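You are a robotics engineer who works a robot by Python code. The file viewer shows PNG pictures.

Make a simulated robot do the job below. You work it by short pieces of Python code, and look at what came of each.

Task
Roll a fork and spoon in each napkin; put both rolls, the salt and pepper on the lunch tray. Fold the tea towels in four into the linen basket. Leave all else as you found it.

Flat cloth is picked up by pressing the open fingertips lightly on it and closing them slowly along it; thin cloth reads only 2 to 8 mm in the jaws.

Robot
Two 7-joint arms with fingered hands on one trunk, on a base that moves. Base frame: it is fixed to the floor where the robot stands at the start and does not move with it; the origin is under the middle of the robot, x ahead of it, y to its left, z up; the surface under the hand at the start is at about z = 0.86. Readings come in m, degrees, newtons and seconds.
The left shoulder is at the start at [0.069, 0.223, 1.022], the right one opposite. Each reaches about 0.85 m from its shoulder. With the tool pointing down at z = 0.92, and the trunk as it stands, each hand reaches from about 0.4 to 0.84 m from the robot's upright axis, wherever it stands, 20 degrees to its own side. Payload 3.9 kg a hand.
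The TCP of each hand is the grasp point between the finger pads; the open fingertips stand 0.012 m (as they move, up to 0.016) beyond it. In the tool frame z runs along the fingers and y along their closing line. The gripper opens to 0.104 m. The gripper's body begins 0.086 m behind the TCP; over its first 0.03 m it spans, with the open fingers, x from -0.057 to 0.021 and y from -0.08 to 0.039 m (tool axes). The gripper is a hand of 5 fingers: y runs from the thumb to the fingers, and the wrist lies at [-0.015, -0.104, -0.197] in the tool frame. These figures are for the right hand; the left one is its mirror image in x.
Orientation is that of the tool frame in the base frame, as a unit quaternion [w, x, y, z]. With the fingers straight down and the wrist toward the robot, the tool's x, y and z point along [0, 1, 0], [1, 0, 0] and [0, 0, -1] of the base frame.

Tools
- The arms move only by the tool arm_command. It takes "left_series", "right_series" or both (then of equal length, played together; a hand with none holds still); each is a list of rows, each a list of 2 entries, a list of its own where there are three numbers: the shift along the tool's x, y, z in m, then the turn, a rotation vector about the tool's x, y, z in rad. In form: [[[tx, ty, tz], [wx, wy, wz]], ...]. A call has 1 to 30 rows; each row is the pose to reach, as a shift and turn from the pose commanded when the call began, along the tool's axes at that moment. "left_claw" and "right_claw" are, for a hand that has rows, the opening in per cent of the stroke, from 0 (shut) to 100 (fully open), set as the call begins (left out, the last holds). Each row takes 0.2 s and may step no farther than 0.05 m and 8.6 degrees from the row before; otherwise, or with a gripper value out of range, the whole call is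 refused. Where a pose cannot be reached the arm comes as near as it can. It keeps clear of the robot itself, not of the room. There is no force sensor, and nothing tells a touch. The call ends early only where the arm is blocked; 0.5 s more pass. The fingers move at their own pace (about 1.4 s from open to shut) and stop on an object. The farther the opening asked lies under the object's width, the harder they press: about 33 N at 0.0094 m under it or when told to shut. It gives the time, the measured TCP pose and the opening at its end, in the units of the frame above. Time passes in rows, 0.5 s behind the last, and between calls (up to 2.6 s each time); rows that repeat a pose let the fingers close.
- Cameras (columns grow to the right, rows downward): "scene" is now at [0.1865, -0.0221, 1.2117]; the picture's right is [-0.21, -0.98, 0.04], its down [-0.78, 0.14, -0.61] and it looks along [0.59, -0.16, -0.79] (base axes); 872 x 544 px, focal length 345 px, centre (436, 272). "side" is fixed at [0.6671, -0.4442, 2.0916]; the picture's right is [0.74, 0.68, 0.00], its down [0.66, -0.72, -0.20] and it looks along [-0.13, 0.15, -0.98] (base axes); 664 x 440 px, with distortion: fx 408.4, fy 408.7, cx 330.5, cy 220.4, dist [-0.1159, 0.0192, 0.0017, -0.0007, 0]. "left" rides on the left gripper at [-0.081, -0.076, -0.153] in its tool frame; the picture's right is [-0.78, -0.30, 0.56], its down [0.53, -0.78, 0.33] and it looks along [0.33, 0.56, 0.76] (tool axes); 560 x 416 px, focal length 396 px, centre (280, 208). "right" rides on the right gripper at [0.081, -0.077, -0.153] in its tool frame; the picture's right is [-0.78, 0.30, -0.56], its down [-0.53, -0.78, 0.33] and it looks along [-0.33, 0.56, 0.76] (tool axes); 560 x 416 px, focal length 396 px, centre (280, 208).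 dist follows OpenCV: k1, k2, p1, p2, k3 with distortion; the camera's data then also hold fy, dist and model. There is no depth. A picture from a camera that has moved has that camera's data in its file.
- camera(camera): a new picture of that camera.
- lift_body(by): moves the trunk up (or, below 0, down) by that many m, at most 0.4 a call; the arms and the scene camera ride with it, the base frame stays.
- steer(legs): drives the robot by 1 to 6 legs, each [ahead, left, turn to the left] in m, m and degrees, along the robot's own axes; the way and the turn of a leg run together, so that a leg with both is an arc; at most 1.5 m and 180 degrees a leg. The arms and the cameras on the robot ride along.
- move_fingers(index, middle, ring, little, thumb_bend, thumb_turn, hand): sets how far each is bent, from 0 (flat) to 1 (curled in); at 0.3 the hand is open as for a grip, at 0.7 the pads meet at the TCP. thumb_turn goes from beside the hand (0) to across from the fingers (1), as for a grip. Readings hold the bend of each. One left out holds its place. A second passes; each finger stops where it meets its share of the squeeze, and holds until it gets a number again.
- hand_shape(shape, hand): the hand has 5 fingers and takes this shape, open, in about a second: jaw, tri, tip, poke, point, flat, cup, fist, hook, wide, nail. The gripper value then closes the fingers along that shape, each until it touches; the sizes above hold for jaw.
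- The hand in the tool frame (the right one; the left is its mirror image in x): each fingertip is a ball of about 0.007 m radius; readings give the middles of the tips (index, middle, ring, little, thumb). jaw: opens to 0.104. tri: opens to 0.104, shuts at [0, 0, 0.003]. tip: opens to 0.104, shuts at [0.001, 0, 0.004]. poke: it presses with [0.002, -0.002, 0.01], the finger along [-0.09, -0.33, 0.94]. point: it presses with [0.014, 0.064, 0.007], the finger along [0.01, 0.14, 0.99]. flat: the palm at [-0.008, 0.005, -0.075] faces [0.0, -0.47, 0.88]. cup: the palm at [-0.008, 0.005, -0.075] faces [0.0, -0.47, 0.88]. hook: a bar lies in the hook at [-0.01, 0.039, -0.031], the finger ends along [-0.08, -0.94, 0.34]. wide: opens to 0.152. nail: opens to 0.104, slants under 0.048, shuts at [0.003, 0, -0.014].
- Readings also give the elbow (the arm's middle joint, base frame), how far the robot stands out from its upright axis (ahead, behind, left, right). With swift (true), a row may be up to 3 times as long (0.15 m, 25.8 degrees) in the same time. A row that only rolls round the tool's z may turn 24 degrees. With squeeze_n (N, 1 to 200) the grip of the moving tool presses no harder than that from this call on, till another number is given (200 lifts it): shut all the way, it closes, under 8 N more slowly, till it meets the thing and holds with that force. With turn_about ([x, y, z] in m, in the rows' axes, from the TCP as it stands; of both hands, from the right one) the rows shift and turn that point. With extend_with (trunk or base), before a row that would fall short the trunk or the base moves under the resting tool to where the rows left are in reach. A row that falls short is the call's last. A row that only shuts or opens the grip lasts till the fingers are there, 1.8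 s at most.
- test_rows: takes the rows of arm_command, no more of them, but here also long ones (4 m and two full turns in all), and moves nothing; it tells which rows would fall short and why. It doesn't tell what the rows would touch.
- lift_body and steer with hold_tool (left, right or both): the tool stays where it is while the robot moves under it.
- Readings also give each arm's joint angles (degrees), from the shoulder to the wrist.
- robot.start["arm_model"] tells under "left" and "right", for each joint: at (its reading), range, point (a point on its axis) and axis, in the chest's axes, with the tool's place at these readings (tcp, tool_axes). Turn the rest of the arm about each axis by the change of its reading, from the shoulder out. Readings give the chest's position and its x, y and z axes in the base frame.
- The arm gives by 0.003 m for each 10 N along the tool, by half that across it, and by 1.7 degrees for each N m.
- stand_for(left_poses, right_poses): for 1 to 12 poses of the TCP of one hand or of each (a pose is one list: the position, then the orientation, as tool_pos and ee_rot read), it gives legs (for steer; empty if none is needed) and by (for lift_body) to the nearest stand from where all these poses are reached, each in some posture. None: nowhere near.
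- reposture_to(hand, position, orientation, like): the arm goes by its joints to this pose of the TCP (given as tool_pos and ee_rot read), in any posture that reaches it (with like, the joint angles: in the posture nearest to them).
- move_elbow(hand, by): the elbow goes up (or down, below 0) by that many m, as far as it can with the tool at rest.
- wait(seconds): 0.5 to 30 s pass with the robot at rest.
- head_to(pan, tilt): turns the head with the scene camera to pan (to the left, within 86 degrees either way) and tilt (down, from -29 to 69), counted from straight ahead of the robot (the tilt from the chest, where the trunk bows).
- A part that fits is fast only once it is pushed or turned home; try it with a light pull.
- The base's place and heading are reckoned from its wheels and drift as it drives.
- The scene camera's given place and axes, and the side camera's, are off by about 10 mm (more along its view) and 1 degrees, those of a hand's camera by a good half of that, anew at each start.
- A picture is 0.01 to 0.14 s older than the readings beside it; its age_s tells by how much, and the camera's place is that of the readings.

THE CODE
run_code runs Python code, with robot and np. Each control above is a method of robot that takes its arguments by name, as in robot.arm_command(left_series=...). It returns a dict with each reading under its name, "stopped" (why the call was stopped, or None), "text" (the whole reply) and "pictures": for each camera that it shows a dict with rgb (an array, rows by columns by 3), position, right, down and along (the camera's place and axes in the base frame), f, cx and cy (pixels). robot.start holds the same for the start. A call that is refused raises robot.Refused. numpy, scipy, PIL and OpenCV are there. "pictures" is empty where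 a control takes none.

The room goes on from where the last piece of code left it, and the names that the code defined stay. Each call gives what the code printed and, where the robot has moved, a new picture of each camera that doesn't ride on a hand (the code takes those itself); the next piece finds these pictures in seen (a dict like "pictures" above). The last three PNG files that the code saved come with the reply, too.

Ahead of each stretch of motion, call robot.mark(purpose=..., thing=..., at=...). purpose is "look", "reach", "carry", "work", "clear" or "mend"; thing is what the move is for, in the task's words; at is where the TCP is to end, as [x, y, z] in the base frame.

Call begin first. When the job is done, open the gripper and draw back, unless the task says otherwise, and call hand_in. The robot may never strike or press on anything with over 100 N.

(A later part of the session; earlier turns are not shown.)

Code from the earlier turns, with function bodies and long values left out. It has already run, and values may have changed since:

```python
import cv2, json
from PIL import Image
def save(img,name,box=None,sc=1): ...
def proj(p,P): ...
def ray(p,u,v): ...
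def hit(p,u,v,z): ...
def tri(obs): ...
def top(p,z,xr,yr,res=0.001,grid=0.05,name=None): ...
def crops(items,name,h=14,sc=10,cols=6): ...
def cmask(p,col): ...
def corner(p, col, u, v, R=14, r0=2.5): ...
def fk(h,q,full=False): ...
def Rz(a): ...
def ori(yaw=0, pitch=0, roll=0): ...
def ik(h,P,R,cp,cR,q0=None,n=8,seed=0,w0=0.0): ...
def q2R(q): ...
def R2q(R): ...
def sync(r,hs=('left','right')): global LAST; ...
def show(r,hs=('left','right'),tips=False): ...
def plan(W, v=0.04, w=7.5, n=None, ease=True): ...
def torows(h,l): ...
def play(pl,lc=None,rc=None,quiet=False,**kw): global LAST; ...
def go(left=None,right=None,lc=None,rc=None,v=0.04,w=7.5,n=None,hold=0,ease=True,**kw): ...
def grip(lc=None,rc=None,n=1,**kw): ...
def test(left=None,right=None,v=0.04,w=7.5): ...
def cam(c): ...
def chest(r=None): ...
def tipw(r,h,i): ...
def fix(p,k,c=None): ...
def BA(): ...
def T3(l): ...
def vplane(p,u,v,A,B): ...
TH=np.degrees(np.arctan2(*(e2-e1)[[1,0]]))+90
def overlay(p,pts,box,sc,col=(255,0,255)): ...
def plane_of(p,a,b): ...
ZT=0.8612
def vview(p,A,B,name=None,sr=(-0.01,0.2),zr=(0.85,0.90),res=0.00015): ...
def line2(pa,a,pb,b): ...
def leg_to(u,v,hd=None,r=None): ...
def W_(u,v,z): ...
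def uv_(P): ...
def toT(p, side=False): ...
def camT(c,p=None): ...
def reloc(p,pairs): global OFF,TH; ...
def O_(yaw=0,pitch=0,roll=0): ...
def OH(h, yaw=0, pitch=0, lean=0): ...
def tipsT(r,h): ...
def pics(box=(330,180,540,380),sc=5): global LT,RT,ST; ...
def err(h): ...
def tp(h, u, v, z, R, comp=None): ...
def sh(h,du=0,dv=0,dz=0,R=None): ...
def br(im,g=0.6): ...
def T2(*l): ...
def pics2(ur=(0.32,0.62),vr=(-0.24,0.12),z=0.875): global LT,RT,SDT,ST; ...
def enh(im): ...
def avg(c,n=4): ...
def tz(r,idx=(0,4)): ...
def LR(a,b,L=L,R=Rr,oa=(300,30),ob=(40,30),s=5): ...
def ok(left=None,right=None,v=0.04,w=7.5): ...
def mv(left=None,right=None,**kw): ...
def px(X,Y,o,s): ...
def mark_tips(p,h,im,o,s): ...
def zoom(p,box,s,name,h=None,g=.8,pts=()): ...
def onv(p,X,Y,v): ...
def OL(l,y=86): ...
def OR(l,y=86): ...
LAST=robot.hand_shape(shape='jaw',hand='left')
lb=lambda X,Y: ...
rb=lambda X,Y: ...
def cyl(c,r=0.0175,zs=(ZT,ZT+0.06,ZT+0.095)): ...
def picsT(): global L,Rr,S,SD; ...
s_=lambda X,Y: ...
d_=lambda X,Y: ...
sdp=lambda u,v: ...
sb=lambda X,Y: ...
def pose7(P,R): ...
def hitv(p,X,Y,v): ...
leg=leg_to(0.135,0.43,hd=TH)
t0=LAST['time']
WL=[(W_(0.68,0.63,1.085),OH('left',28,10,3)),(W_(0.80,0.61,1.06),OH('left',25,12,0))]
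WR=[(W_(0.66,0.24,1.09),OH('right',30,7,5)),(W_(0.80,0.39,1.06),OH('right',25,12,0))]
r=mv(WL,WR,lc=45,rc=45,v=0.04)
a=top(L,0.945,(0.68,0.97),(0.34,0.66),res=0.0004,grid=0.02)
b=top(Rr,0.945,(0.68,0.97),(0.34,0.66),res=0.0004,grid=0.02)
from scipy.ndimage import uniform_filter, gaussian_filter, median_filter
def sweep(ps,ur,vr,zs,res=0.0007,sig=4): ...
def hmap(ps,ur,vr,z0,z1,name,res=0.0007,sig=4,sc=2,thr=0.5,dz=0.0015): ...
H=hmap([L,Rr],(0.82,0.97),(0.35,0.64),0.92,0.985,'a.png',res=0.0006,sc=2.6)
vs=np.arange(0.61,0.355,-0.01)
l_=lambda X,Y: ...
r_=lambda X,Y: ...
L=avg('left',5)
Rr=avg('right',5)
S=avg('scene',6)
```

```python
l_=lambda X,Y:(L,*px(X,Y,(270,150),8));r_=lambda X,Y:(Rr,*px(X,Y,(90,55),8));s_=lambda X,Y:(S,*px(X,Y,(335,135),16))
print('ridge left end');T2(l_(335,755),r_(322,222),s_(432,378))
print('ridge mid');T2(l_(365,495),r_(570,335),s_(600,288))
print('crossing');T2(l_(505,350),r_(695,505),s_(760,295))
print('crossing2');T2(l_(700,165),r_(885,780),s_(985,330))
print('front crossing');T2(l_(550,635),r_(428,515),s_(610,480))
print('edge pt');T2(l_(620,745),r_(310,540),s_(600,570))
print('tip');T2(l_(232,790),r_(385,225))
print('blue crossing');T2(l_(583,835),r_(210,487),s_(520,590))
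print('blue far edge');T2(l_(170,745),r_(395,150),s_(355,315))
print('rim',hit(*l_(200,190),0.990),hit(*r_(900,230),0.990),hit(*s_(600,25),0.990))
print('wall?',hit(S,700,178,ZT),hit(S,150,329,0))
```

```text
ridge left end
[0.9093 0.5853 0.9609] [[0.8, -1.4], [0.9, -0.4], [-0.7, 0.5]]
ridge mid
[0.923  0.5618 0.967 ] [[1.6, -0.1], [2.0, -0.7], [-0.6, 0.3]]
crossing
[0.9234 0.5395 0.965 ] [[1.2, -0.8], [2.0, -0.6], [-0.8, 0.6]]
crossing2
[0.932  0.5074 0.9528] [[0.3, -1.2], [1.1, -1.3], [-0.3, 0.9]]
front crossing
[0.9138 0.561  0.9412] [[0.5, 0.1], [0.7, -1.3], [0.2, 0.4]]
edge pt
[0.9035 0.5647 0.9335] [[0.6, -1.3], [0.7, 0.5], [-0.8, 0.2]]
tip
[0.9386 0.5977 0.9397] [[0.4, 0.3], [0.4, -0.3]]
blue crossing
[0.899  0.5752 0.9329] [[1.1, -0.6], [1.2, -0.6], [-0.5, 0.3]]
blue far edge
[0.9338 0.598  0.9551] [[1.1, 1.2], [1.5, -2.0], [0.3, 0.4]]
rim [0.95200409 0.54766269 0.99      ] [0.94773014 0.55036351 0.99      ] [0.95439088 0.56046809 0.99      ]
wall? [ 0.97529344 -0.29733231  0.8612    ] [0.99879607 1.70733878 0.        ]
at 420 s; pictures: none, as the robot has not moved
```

```python
P_=uv_(LAST['left_tool_pos']);R_=Rz(-TH)@q2R(LAST['left_ee_rot'])
def intool(p,X,Y,x0,P_=P_,R_=R_):
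    o=R_.T@(p['position']-P_);d=R_.T@ray(p,X,Y);return (o+d*(x0-o[0])/d[0]).round(4)
for n,(X,Y,x0) in dict(tipc=(722,620,-.006),dip=(705,550,-.013),pip=(622,472,-.013),o1=(757,600,-.006),o2=(728,560,-.006),o3=(700,520,-.006),o4=(615,440,-.006),o5=(470,395,-.006),th_ip=(797,965,-.008),th_o=(830,1020,0),th_o2=(690,1058,0)).items():
    print(n,intool(L,*px(X,Y,(0,0),2.6),x0))
print(LAST['left_fingertips'])
cp,cR=chest()
for h,P,(y,p_,l) in [('left',(0.913,0.562,0.952),(0,35,0)),('left',(0.913,0.562,0.952),(0,45,0)),('left',(0.91,0.55,0.952),(80,0,35)),('left',(0.91,0.55,0.952),(80,0,45)),('right',(0.913,0.572,0.952),(30,40,0)),('left',(0.75,0.56,0.94),(0,0,0)),('left',(0.75,0.56,0.94),(30,0,0))]:
    o=ik(h,W_(*P),OH(h,y,p_,l),cp,cR,q0=LAST[h+'_joint angles'],n=1);print(h,P,y,p_,l,round(o[0],2),round(o[1]),o[2].round())
```

```text
tipc [-0.006   0.0297 -0.0032]
dip [-0.013   0.0372 -0.0148]
pip [-0.013   0.0453 -0.0363]
o1 [-0.006   0.0424  0.0171]
o2 [-0.006   0.0504  0.0101]
o3 [-0.006   0.0587  0.0037]
o4 [-0.006   0.0676 -0.0217]
o5 [-0.006   0.0524 -0.0641]
th_ip [-0.008  -0.0384 -0.0235]
th_o [ 0.     -0.0429 -0.0034]
th_o2 [ 0.     -0.0473 -0.043 ]
[[-0.0055, 0.0299, 0.0038], [0.0112, 0.0301, 0.0047], [0.0265, 0.0315, -0.0003], [0.0428, 0.0331, -0.0116], [0.0004, -0.031, 0.003]]
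left (0.913, 0.562, 0.952) 0 35 0 0.0 33 [ 62.  10. -60.  41.  -9. -28.  69.]
left (0.913, 0.562, 0.952) 0 45 0 0.0 32 [ 56.   9. -53.  42. -42. -24.  91.]
left (0.91, 0.55, 0.952) 80 0 35 2.05 5 [  77.    2.  -68.    7.  108.  -41. -108.]
left (0.91, 0.55, 0.952) 80 0 45 0.31 5 [  76.    1.  -71.    7.  116.  -35. -118.]
right (0.913, 0.572, 0.952) 30 40 0 4.76 3 [ 68. -20. -44.   7.  -1.   4.  34.]
left (0.75, 0.56, 0.94) 0 0 0 0.0 46 [ 65.  26. -68.  78.  38. -69.  50.]
left (0.75, 0.56, 0.94) 30 0 0 0.0 52 [ 64.  29. -65.  72.  59. -57.   9.]
at 420 s; pictures: none, as the robot has not moved
```

```python
RA=OH('left',0,33,0)
robot.mark(purpose='reach',thing='corner of the yellow tea towel',at=W_(0.911,0.564,0.953).tolist())
r=mv([(W_(0.88,0.572,1.04),OH('left',6,29,0)),(W_(0.910,0.564,0.992),RA)],[(W_(0.70,0.28,1.08),OH('right',28,14,3)),(W_(0.62,0.20,1.08),OH('right',30,15,5))],lc=27,v=[0.035,0.025])
print(np.array([uv_(tipw(LAST,'left',i)) for i in range(5)]).round(4))
L=avg('left',3);S=avg('scene',3)
tips=[uv_(tipw(LAST,'left',i))-[0,0,0.039] for i in (0,1,4)]
zoom(L,(170,130,450,400),4,'a.png','left',g=.55,pts=tips+[(0.9093,0.5853,0.9609),(0.923,0.5618,0.967),(0.9234,0.5395,0.965)]);zoom(S,(310,115,430,215),10,'c.png',g=.6,pts=tips);
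```

```text
t 422.9 stopped None
  left pos [1.0579, 0.1636, 0.9959] err mm [0.5 0.9 3.9] rot err 0.3 w 0.0281 bend [0.59, 0.59, 0.59, 0.59, 0.58, 1.0] q [60.6, 11.4, -50.0, 48.7, -0.6, -33.7, 51.5] elb [0.6737, 0.4784, 1.104]
  right pos [0.6452, -0.0569, 1.0816] err mm [-2.   0.2  1.6] rot err 0.4 w 0.0466 bend [0.52, 0.52, 0.52, 0.52, 0.51, 1.0] q [90.6, 69.6, -92.1, 120.4, 59.3, -42.9, 32.9] elb [0.2145, -0.188, 1.2545]
[[0.9301 0.559  1.0041]
 [0.93   0.5756 1.0044]
 [0.9283 0.5924 1.0085]
 [0.9239 0.6076 1.0194]
 [0.8936 0.565  0.9808]]
at 423 s; pictures: scene, side, a.png, c.png
```

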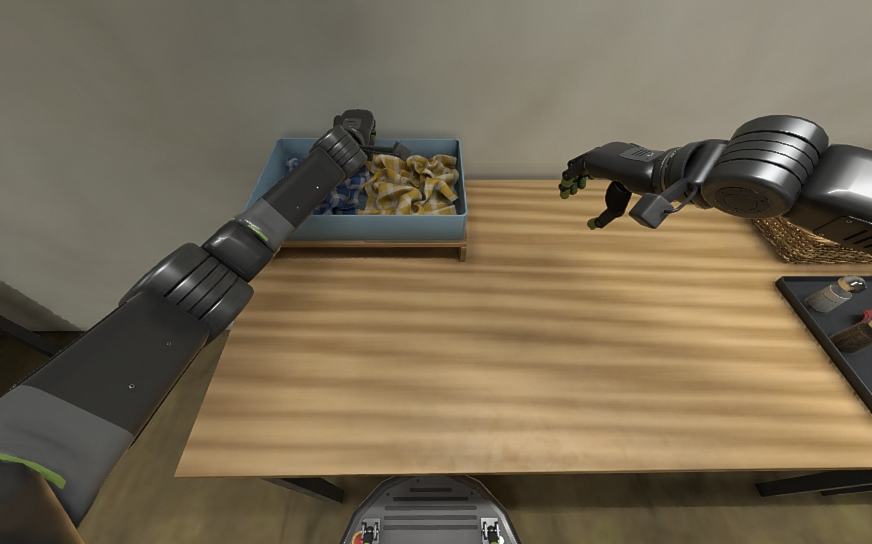

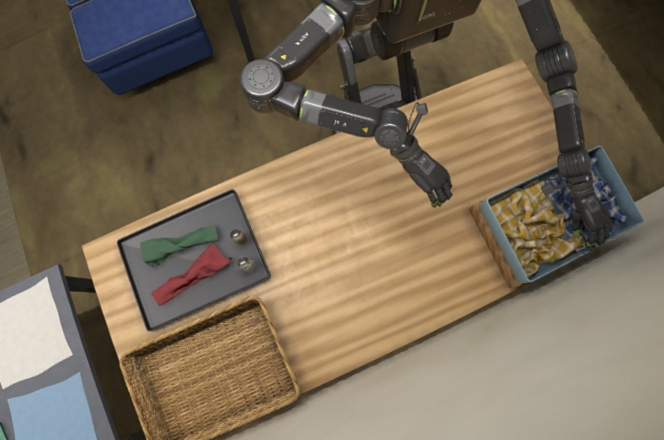

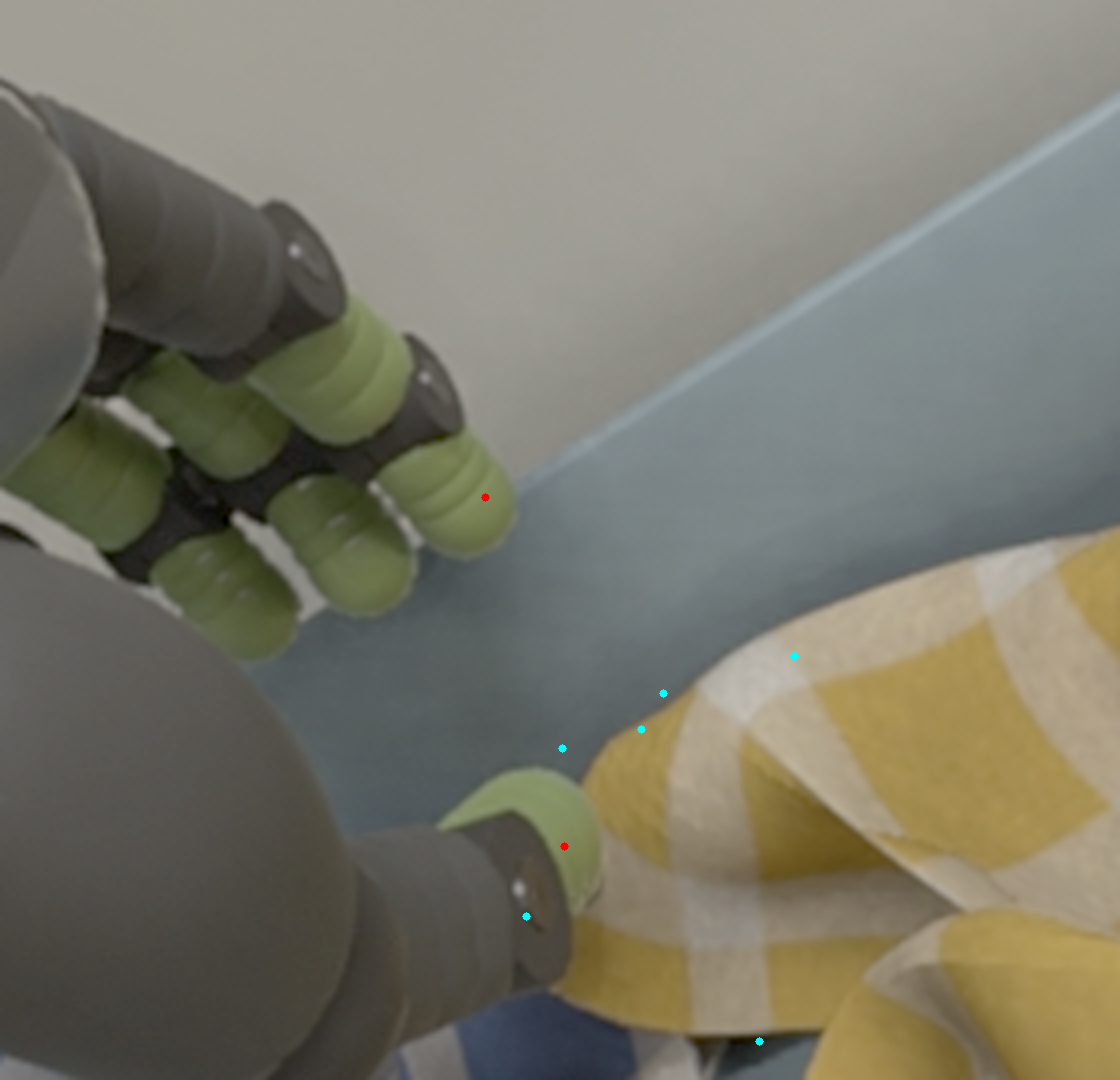

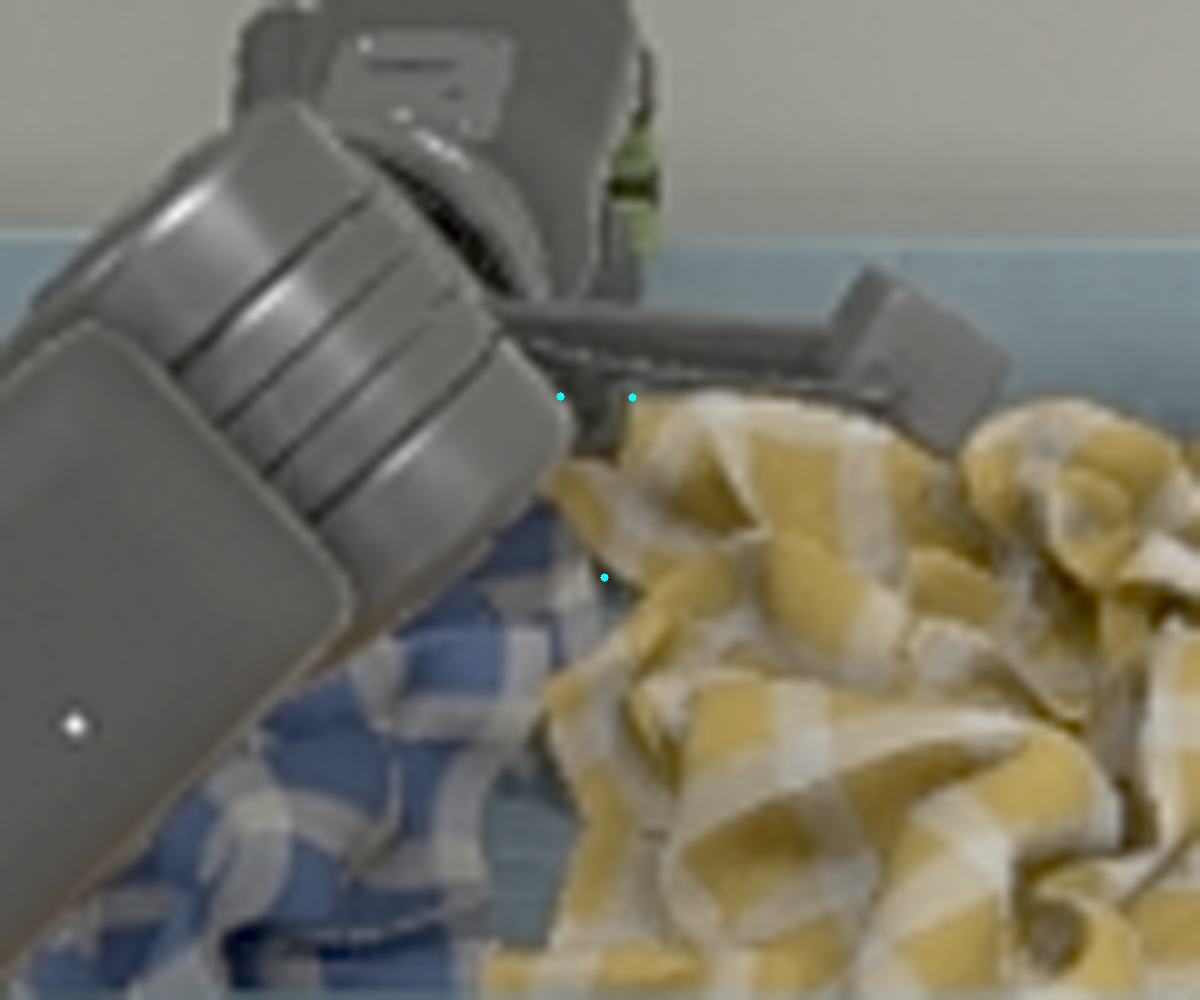

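```python
r=mv([sh('left',0.002,0,-0.040)],None,v=0.012,quiet=True)
print(np.array([uv_(tipw(LAST,'left',i)) for i in range(5)]).round(4))
r=play({'left':[sh('left',-d_,0,0) for d_ in(0,0.001,0.002,0.003)]},0,None,squeeze_n=20)
robot.mark(purpose='carry',thing='yellow tea towel',at=W_(0.60,0.45,1.35).tolist())
r=mv([sh('left',-0.012,0,0.06)],None,v=0.02)
L=avg('left',2);S=avg('scene',2);Rr=avg('right',1)
zoom(L,(100,60,560,416),3,'a.png',g=.6);zoom(S,(230,75,480,260),6,'c.png',g=.6);
```

```text
[[0.9298 0.5589 0.9617]
 [0.9298 0.5755 0.962 ]
 [0.928  0.5923 0.9661]
 [0.9236 0.6075 0.977 ]
 [0.8933 0.5648 0.9385]]
t 425.7 stopped None
  left pos [1.0552, 0.1642, 0.9553] err mm [-1.3  1.1  3.3] rot err 0.3 w 0.0001 bend [0.68, 0.71, 0.71, 0.71, 0.7, 1.0] q [57.9, 9.3, -48.6, 43.8, -7.0, -28.8, 55.4] elb [0.6626, 0.4675, 1.0914]
t 427.2 stopped None
  left pos [1.0442, 0.1696, 1.0137] err mm [-1.3  1.8  1.7] rot err 0.3 w 0.0001 bend [0.68, 0.73, 0.72, 0.72, 0.7, 1.0] q [58.8, 14.0, -48.3, 57.4, 0.7, -39.3, 49.2] elb [0.6721, 0.4949, 1.1004]
at 427 s; pictures: scene, side, a.png, c.png
```

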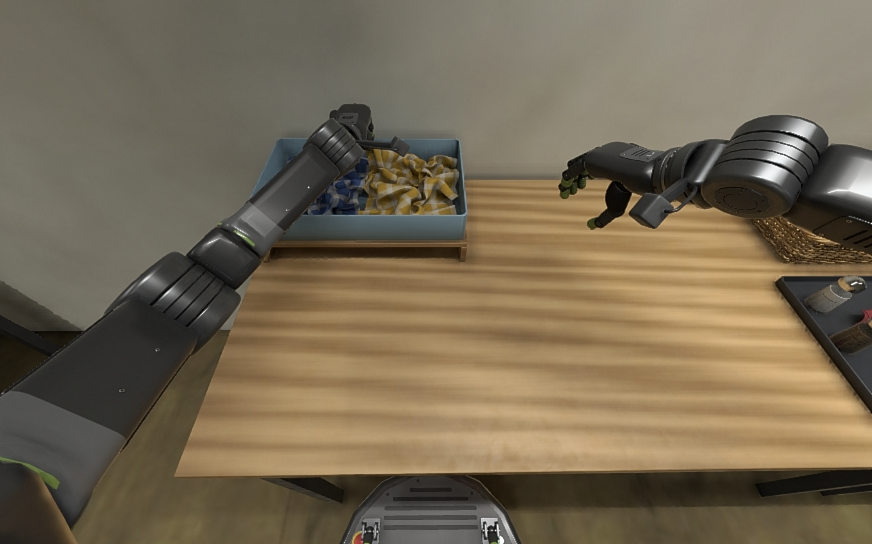

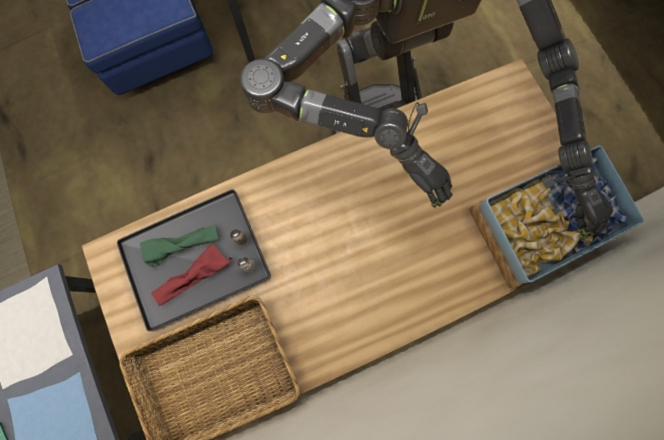

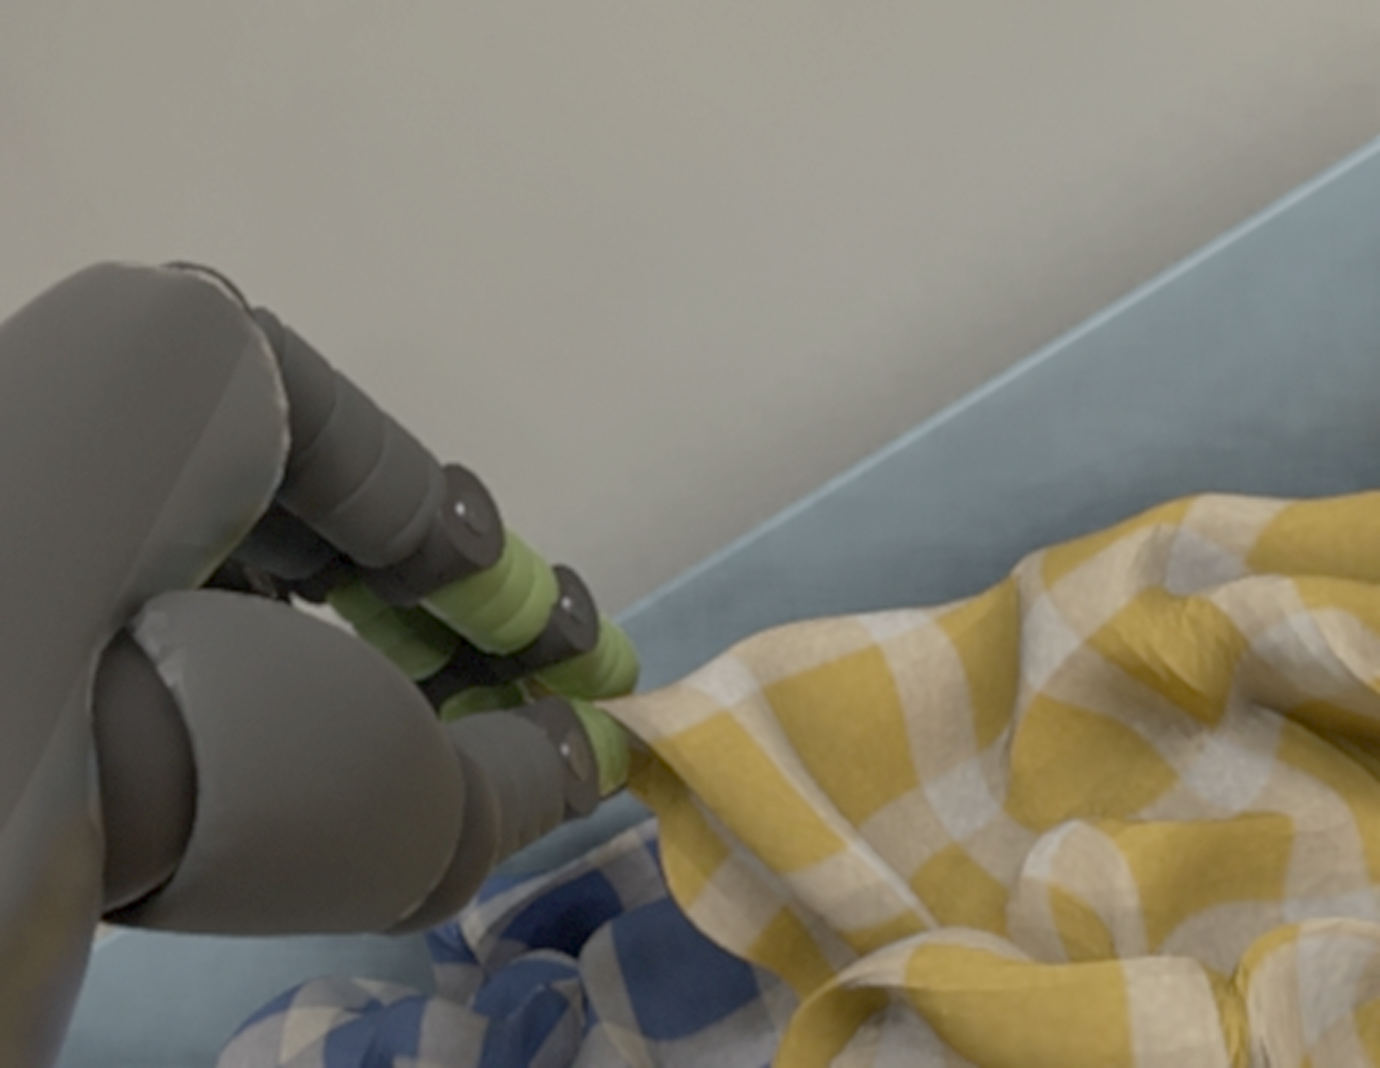

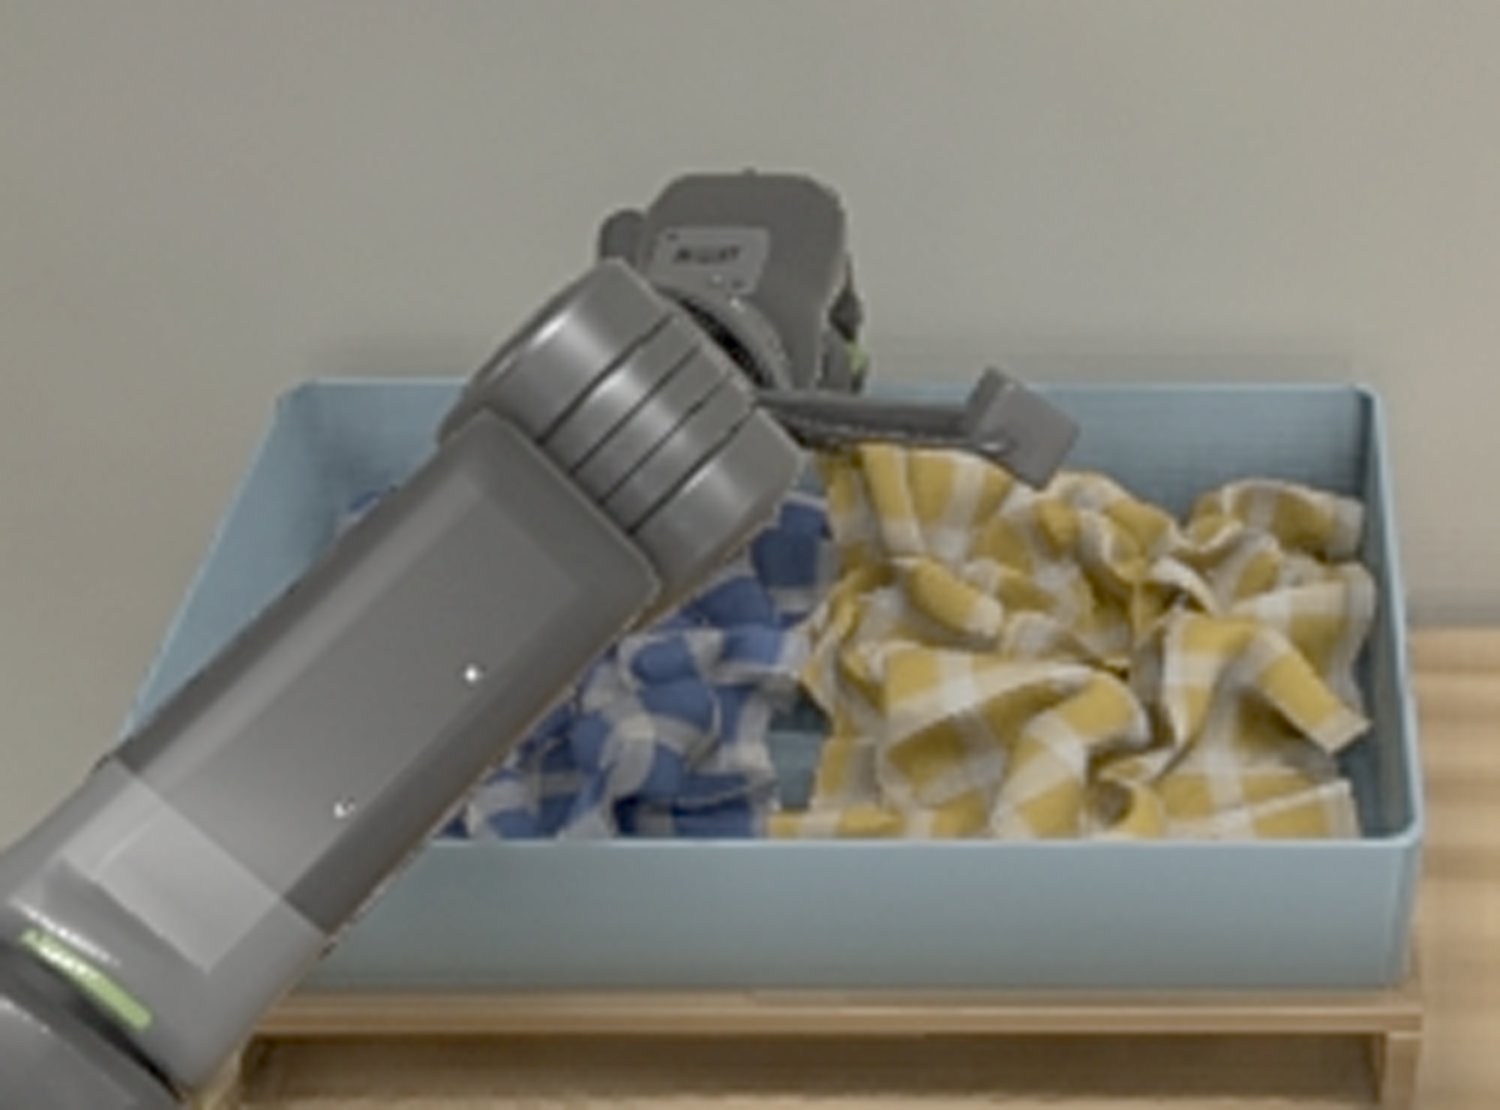

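```python
r=mv([(W_(0.86,0.535,1.14),OH('left',3,42,0)),(W_(0.80,0.50,1.30),OH('left',8,55,0)),(W_(0.77,0.48,1.40),OH('left',10,62,0))],None,v=0.03)
S=avg('scene',2);L=avg('left',1);Rr=avg('right',1);SD=avg('side',1)
save(br(S['rgb'],.7),'c.png',box=(200,0,650,300),sc=3.5);save(br(np.hstack([L['rgb'],Rr['rgb']]),.7),'b.png',sc=1.6);zoom(SD,(440,100,664,310),5,'a.png',g=.7);
```

```text
t 431.3 stopped None
  left pos [0.8938, 0.1442, 1.4016] err mm [-1.8  3.4  1.6] rot err 0.2 w 0.0001 bend [0.68, 0.73, 0.72, 0.72, 0.7, 1.0] q [77.2, 18.2, -43.2, 97.9, 4.3, -62.7, 45.7] elb [0.711, 0.5039, 1.1997]
at 432 s; pictures: scene, side, c.png, b.png, a.png
```

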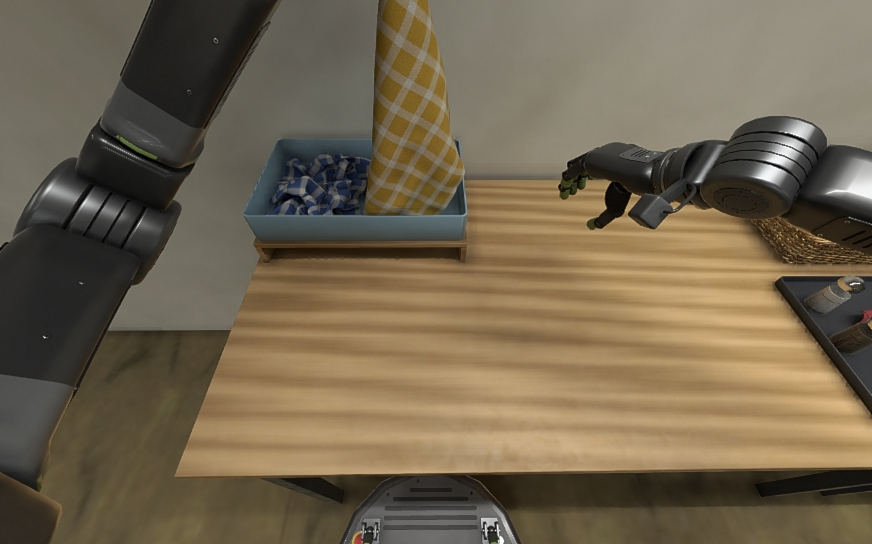

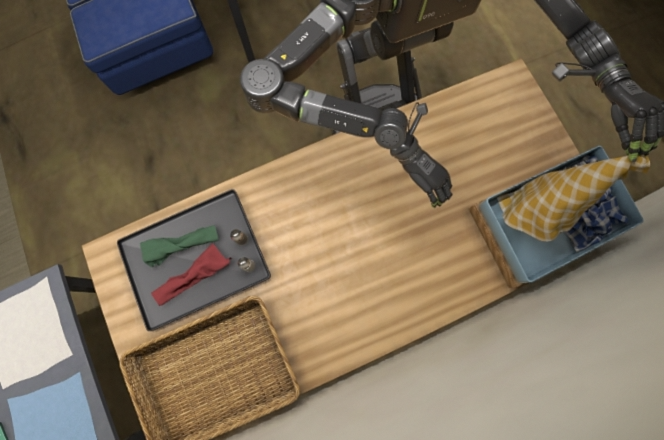

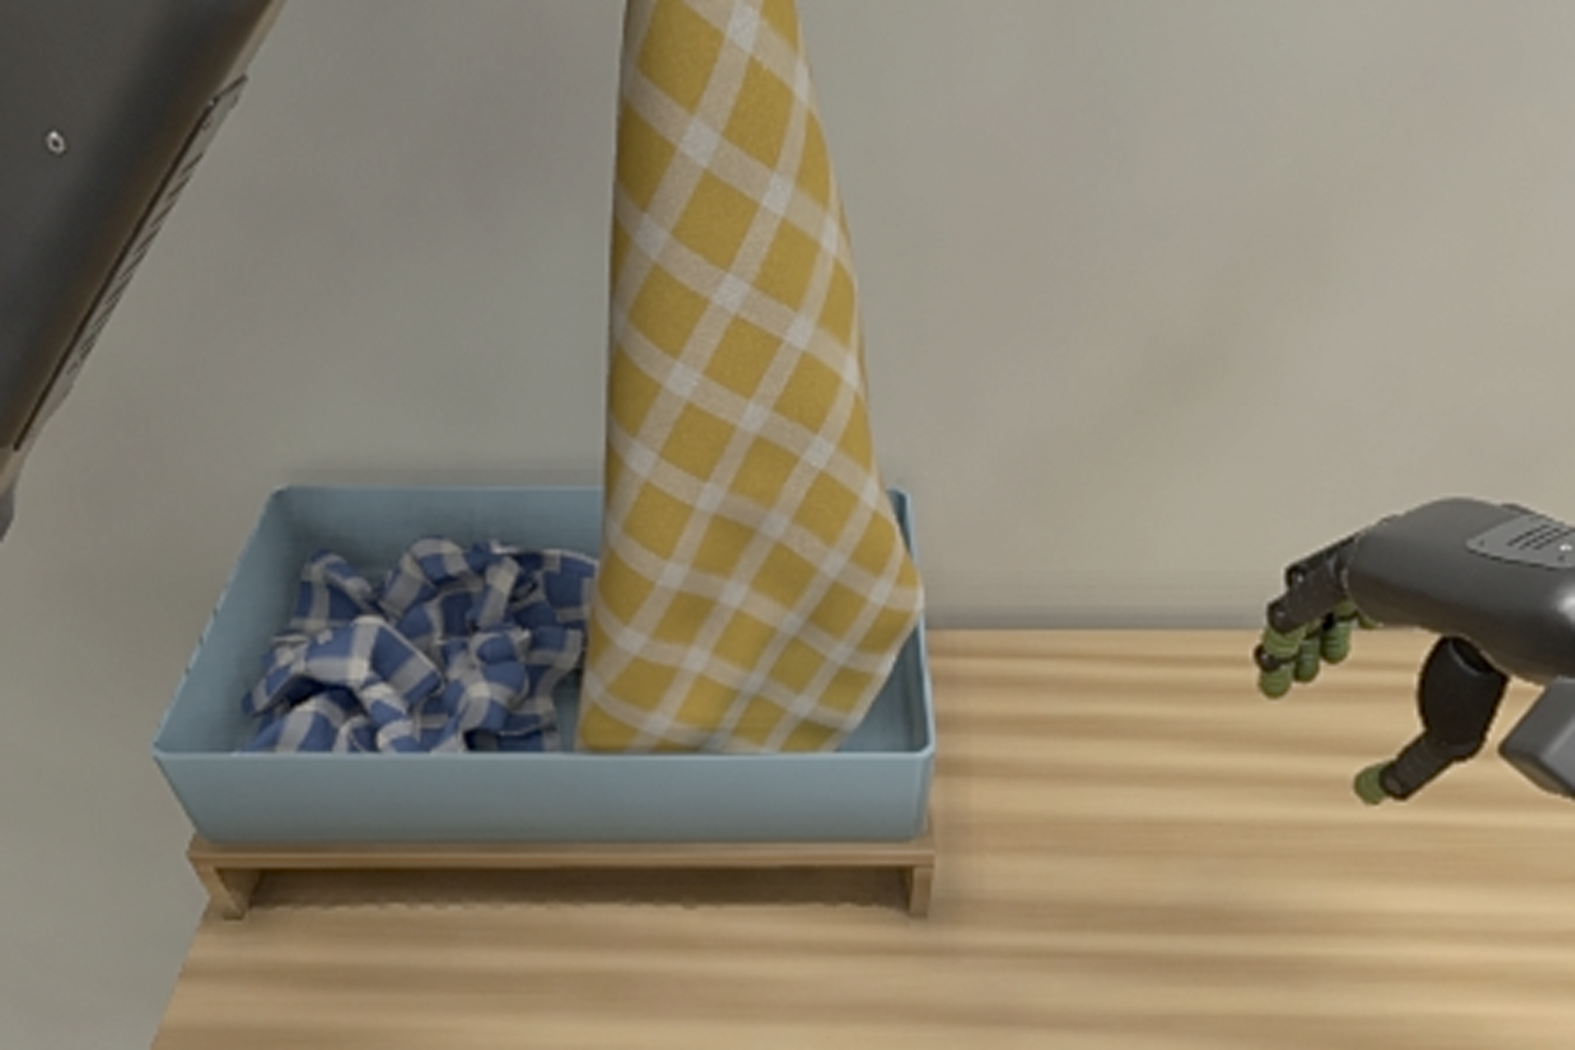

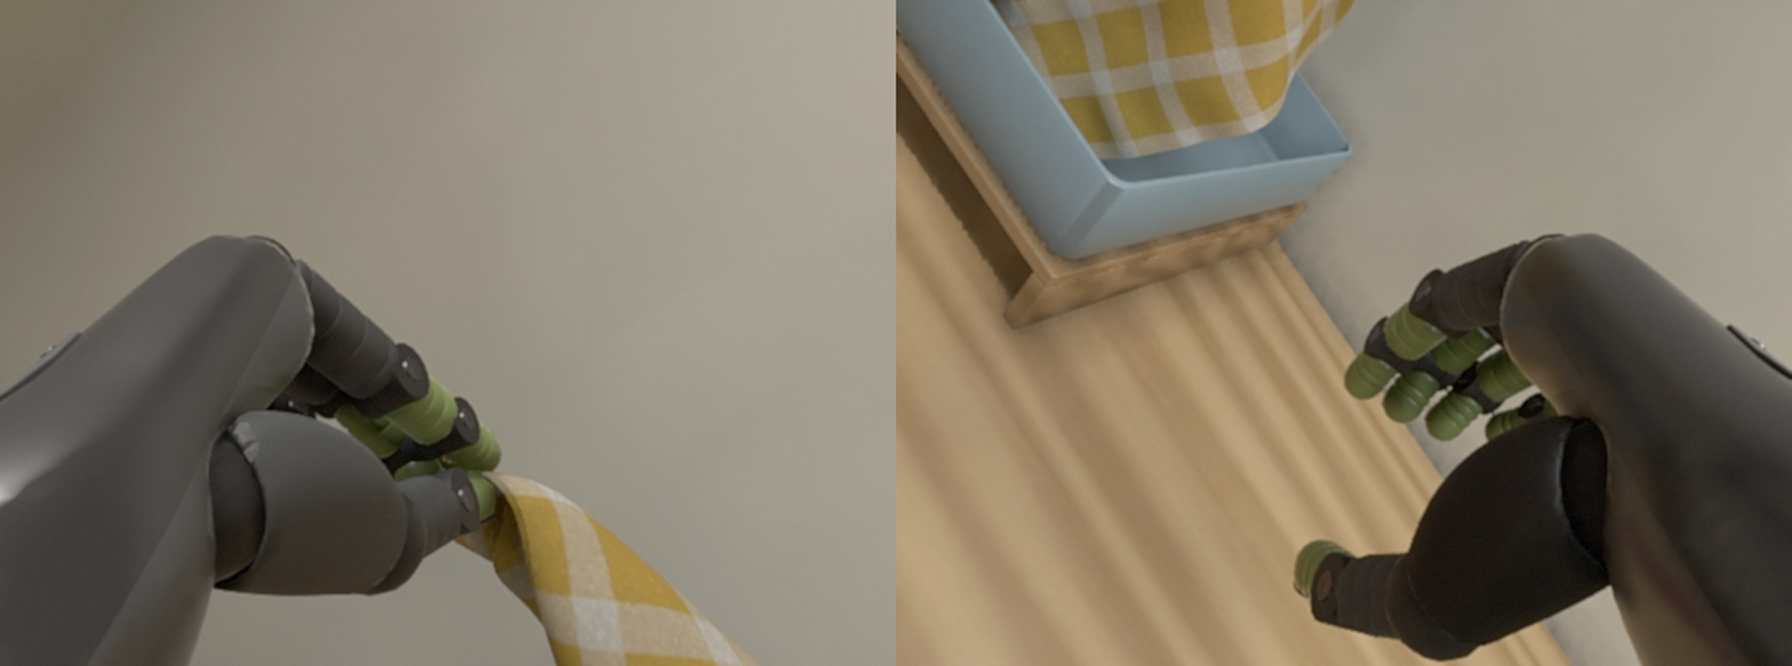

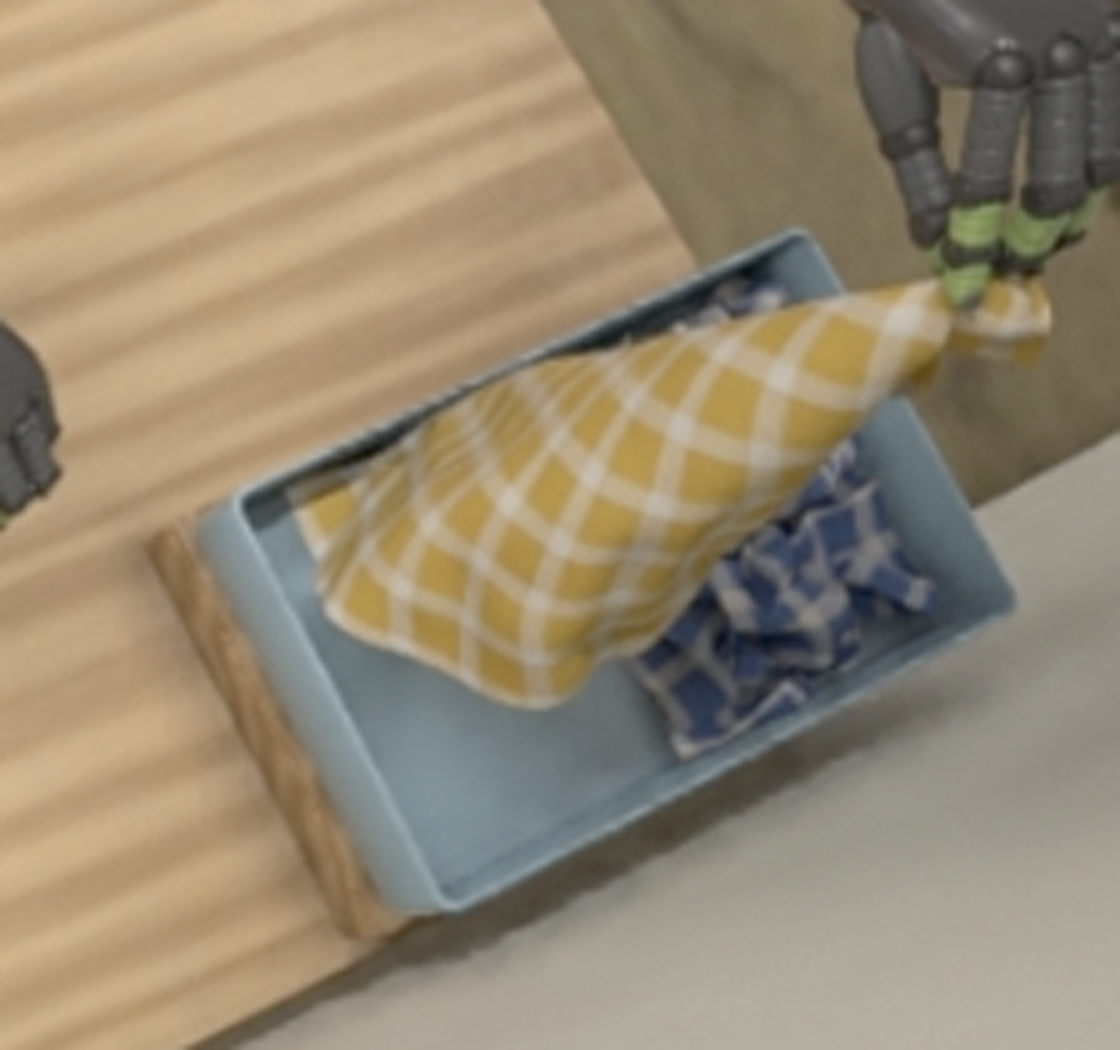

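```python
WL=[(W_(0.745,0.47,1.50),OH('left',20,70,0)),(W_(0.66,0.42,1.54),OH('left',42,74,0)),(W_(0.58,0.38,1.50),OH('left',60,72,0)),(W_(0.565,0.37,1.46),OH('left',65,70,0))]
WR=[(W_(0.60,0.16,1.09),OH('right',38,20,8)),(W_(0.58,0.13,1.10),OH('right',46,26,10)),(W_(0.57,0.12,1.10),OH('right',52,30,12)),(W_(0.57,0.12,1.10),OH('right',55,32,12))]
r=mv(WL,WR,v=0.025,w=5)
S=avg('scene',2);L=avg('left',1);Rr=avg('right',1);SD=avg('side',1)
save(br(S['rgb'],.7),'c.png',box=(280,0,730,400),sc=3);save(br(np.hstack([L['rgb'],Rr['rgb']]),.7),'b.png',sc=1.6);zoom(SD,(370,0,620,230),5,'a.png',g=.7);
```

```text
t 436.8 stopped None
  left pos [0.6615, 0.1224, 1.4623] err mm [-2.3  1.6  2.3] rot err 0.1 w 0.0001 bend [0.69, 0.73, 0.72, 0.72, 0.7, 1.0] q [79.4, 27.1, -40.2, 112.0, 62.4, -32.1, 25.9] elb [0.7136, 0.5555, 1.2155]
  right pos [0.569, -0.1088, 1.1012] err mm [-0.7  2.1  1.2] rot err 0.3 w 0.0466 bend [0.52, 0.52, 0.52, 0.52, 0.51, 1.0] q [87.5, 91.5, -95.3, 115.3, 141.7, -24.1, -71.1] elb [0.0911, -0.1668, 1.2531]
at 438 s; pictures: scene, side, c.png, b.png, a.png
```

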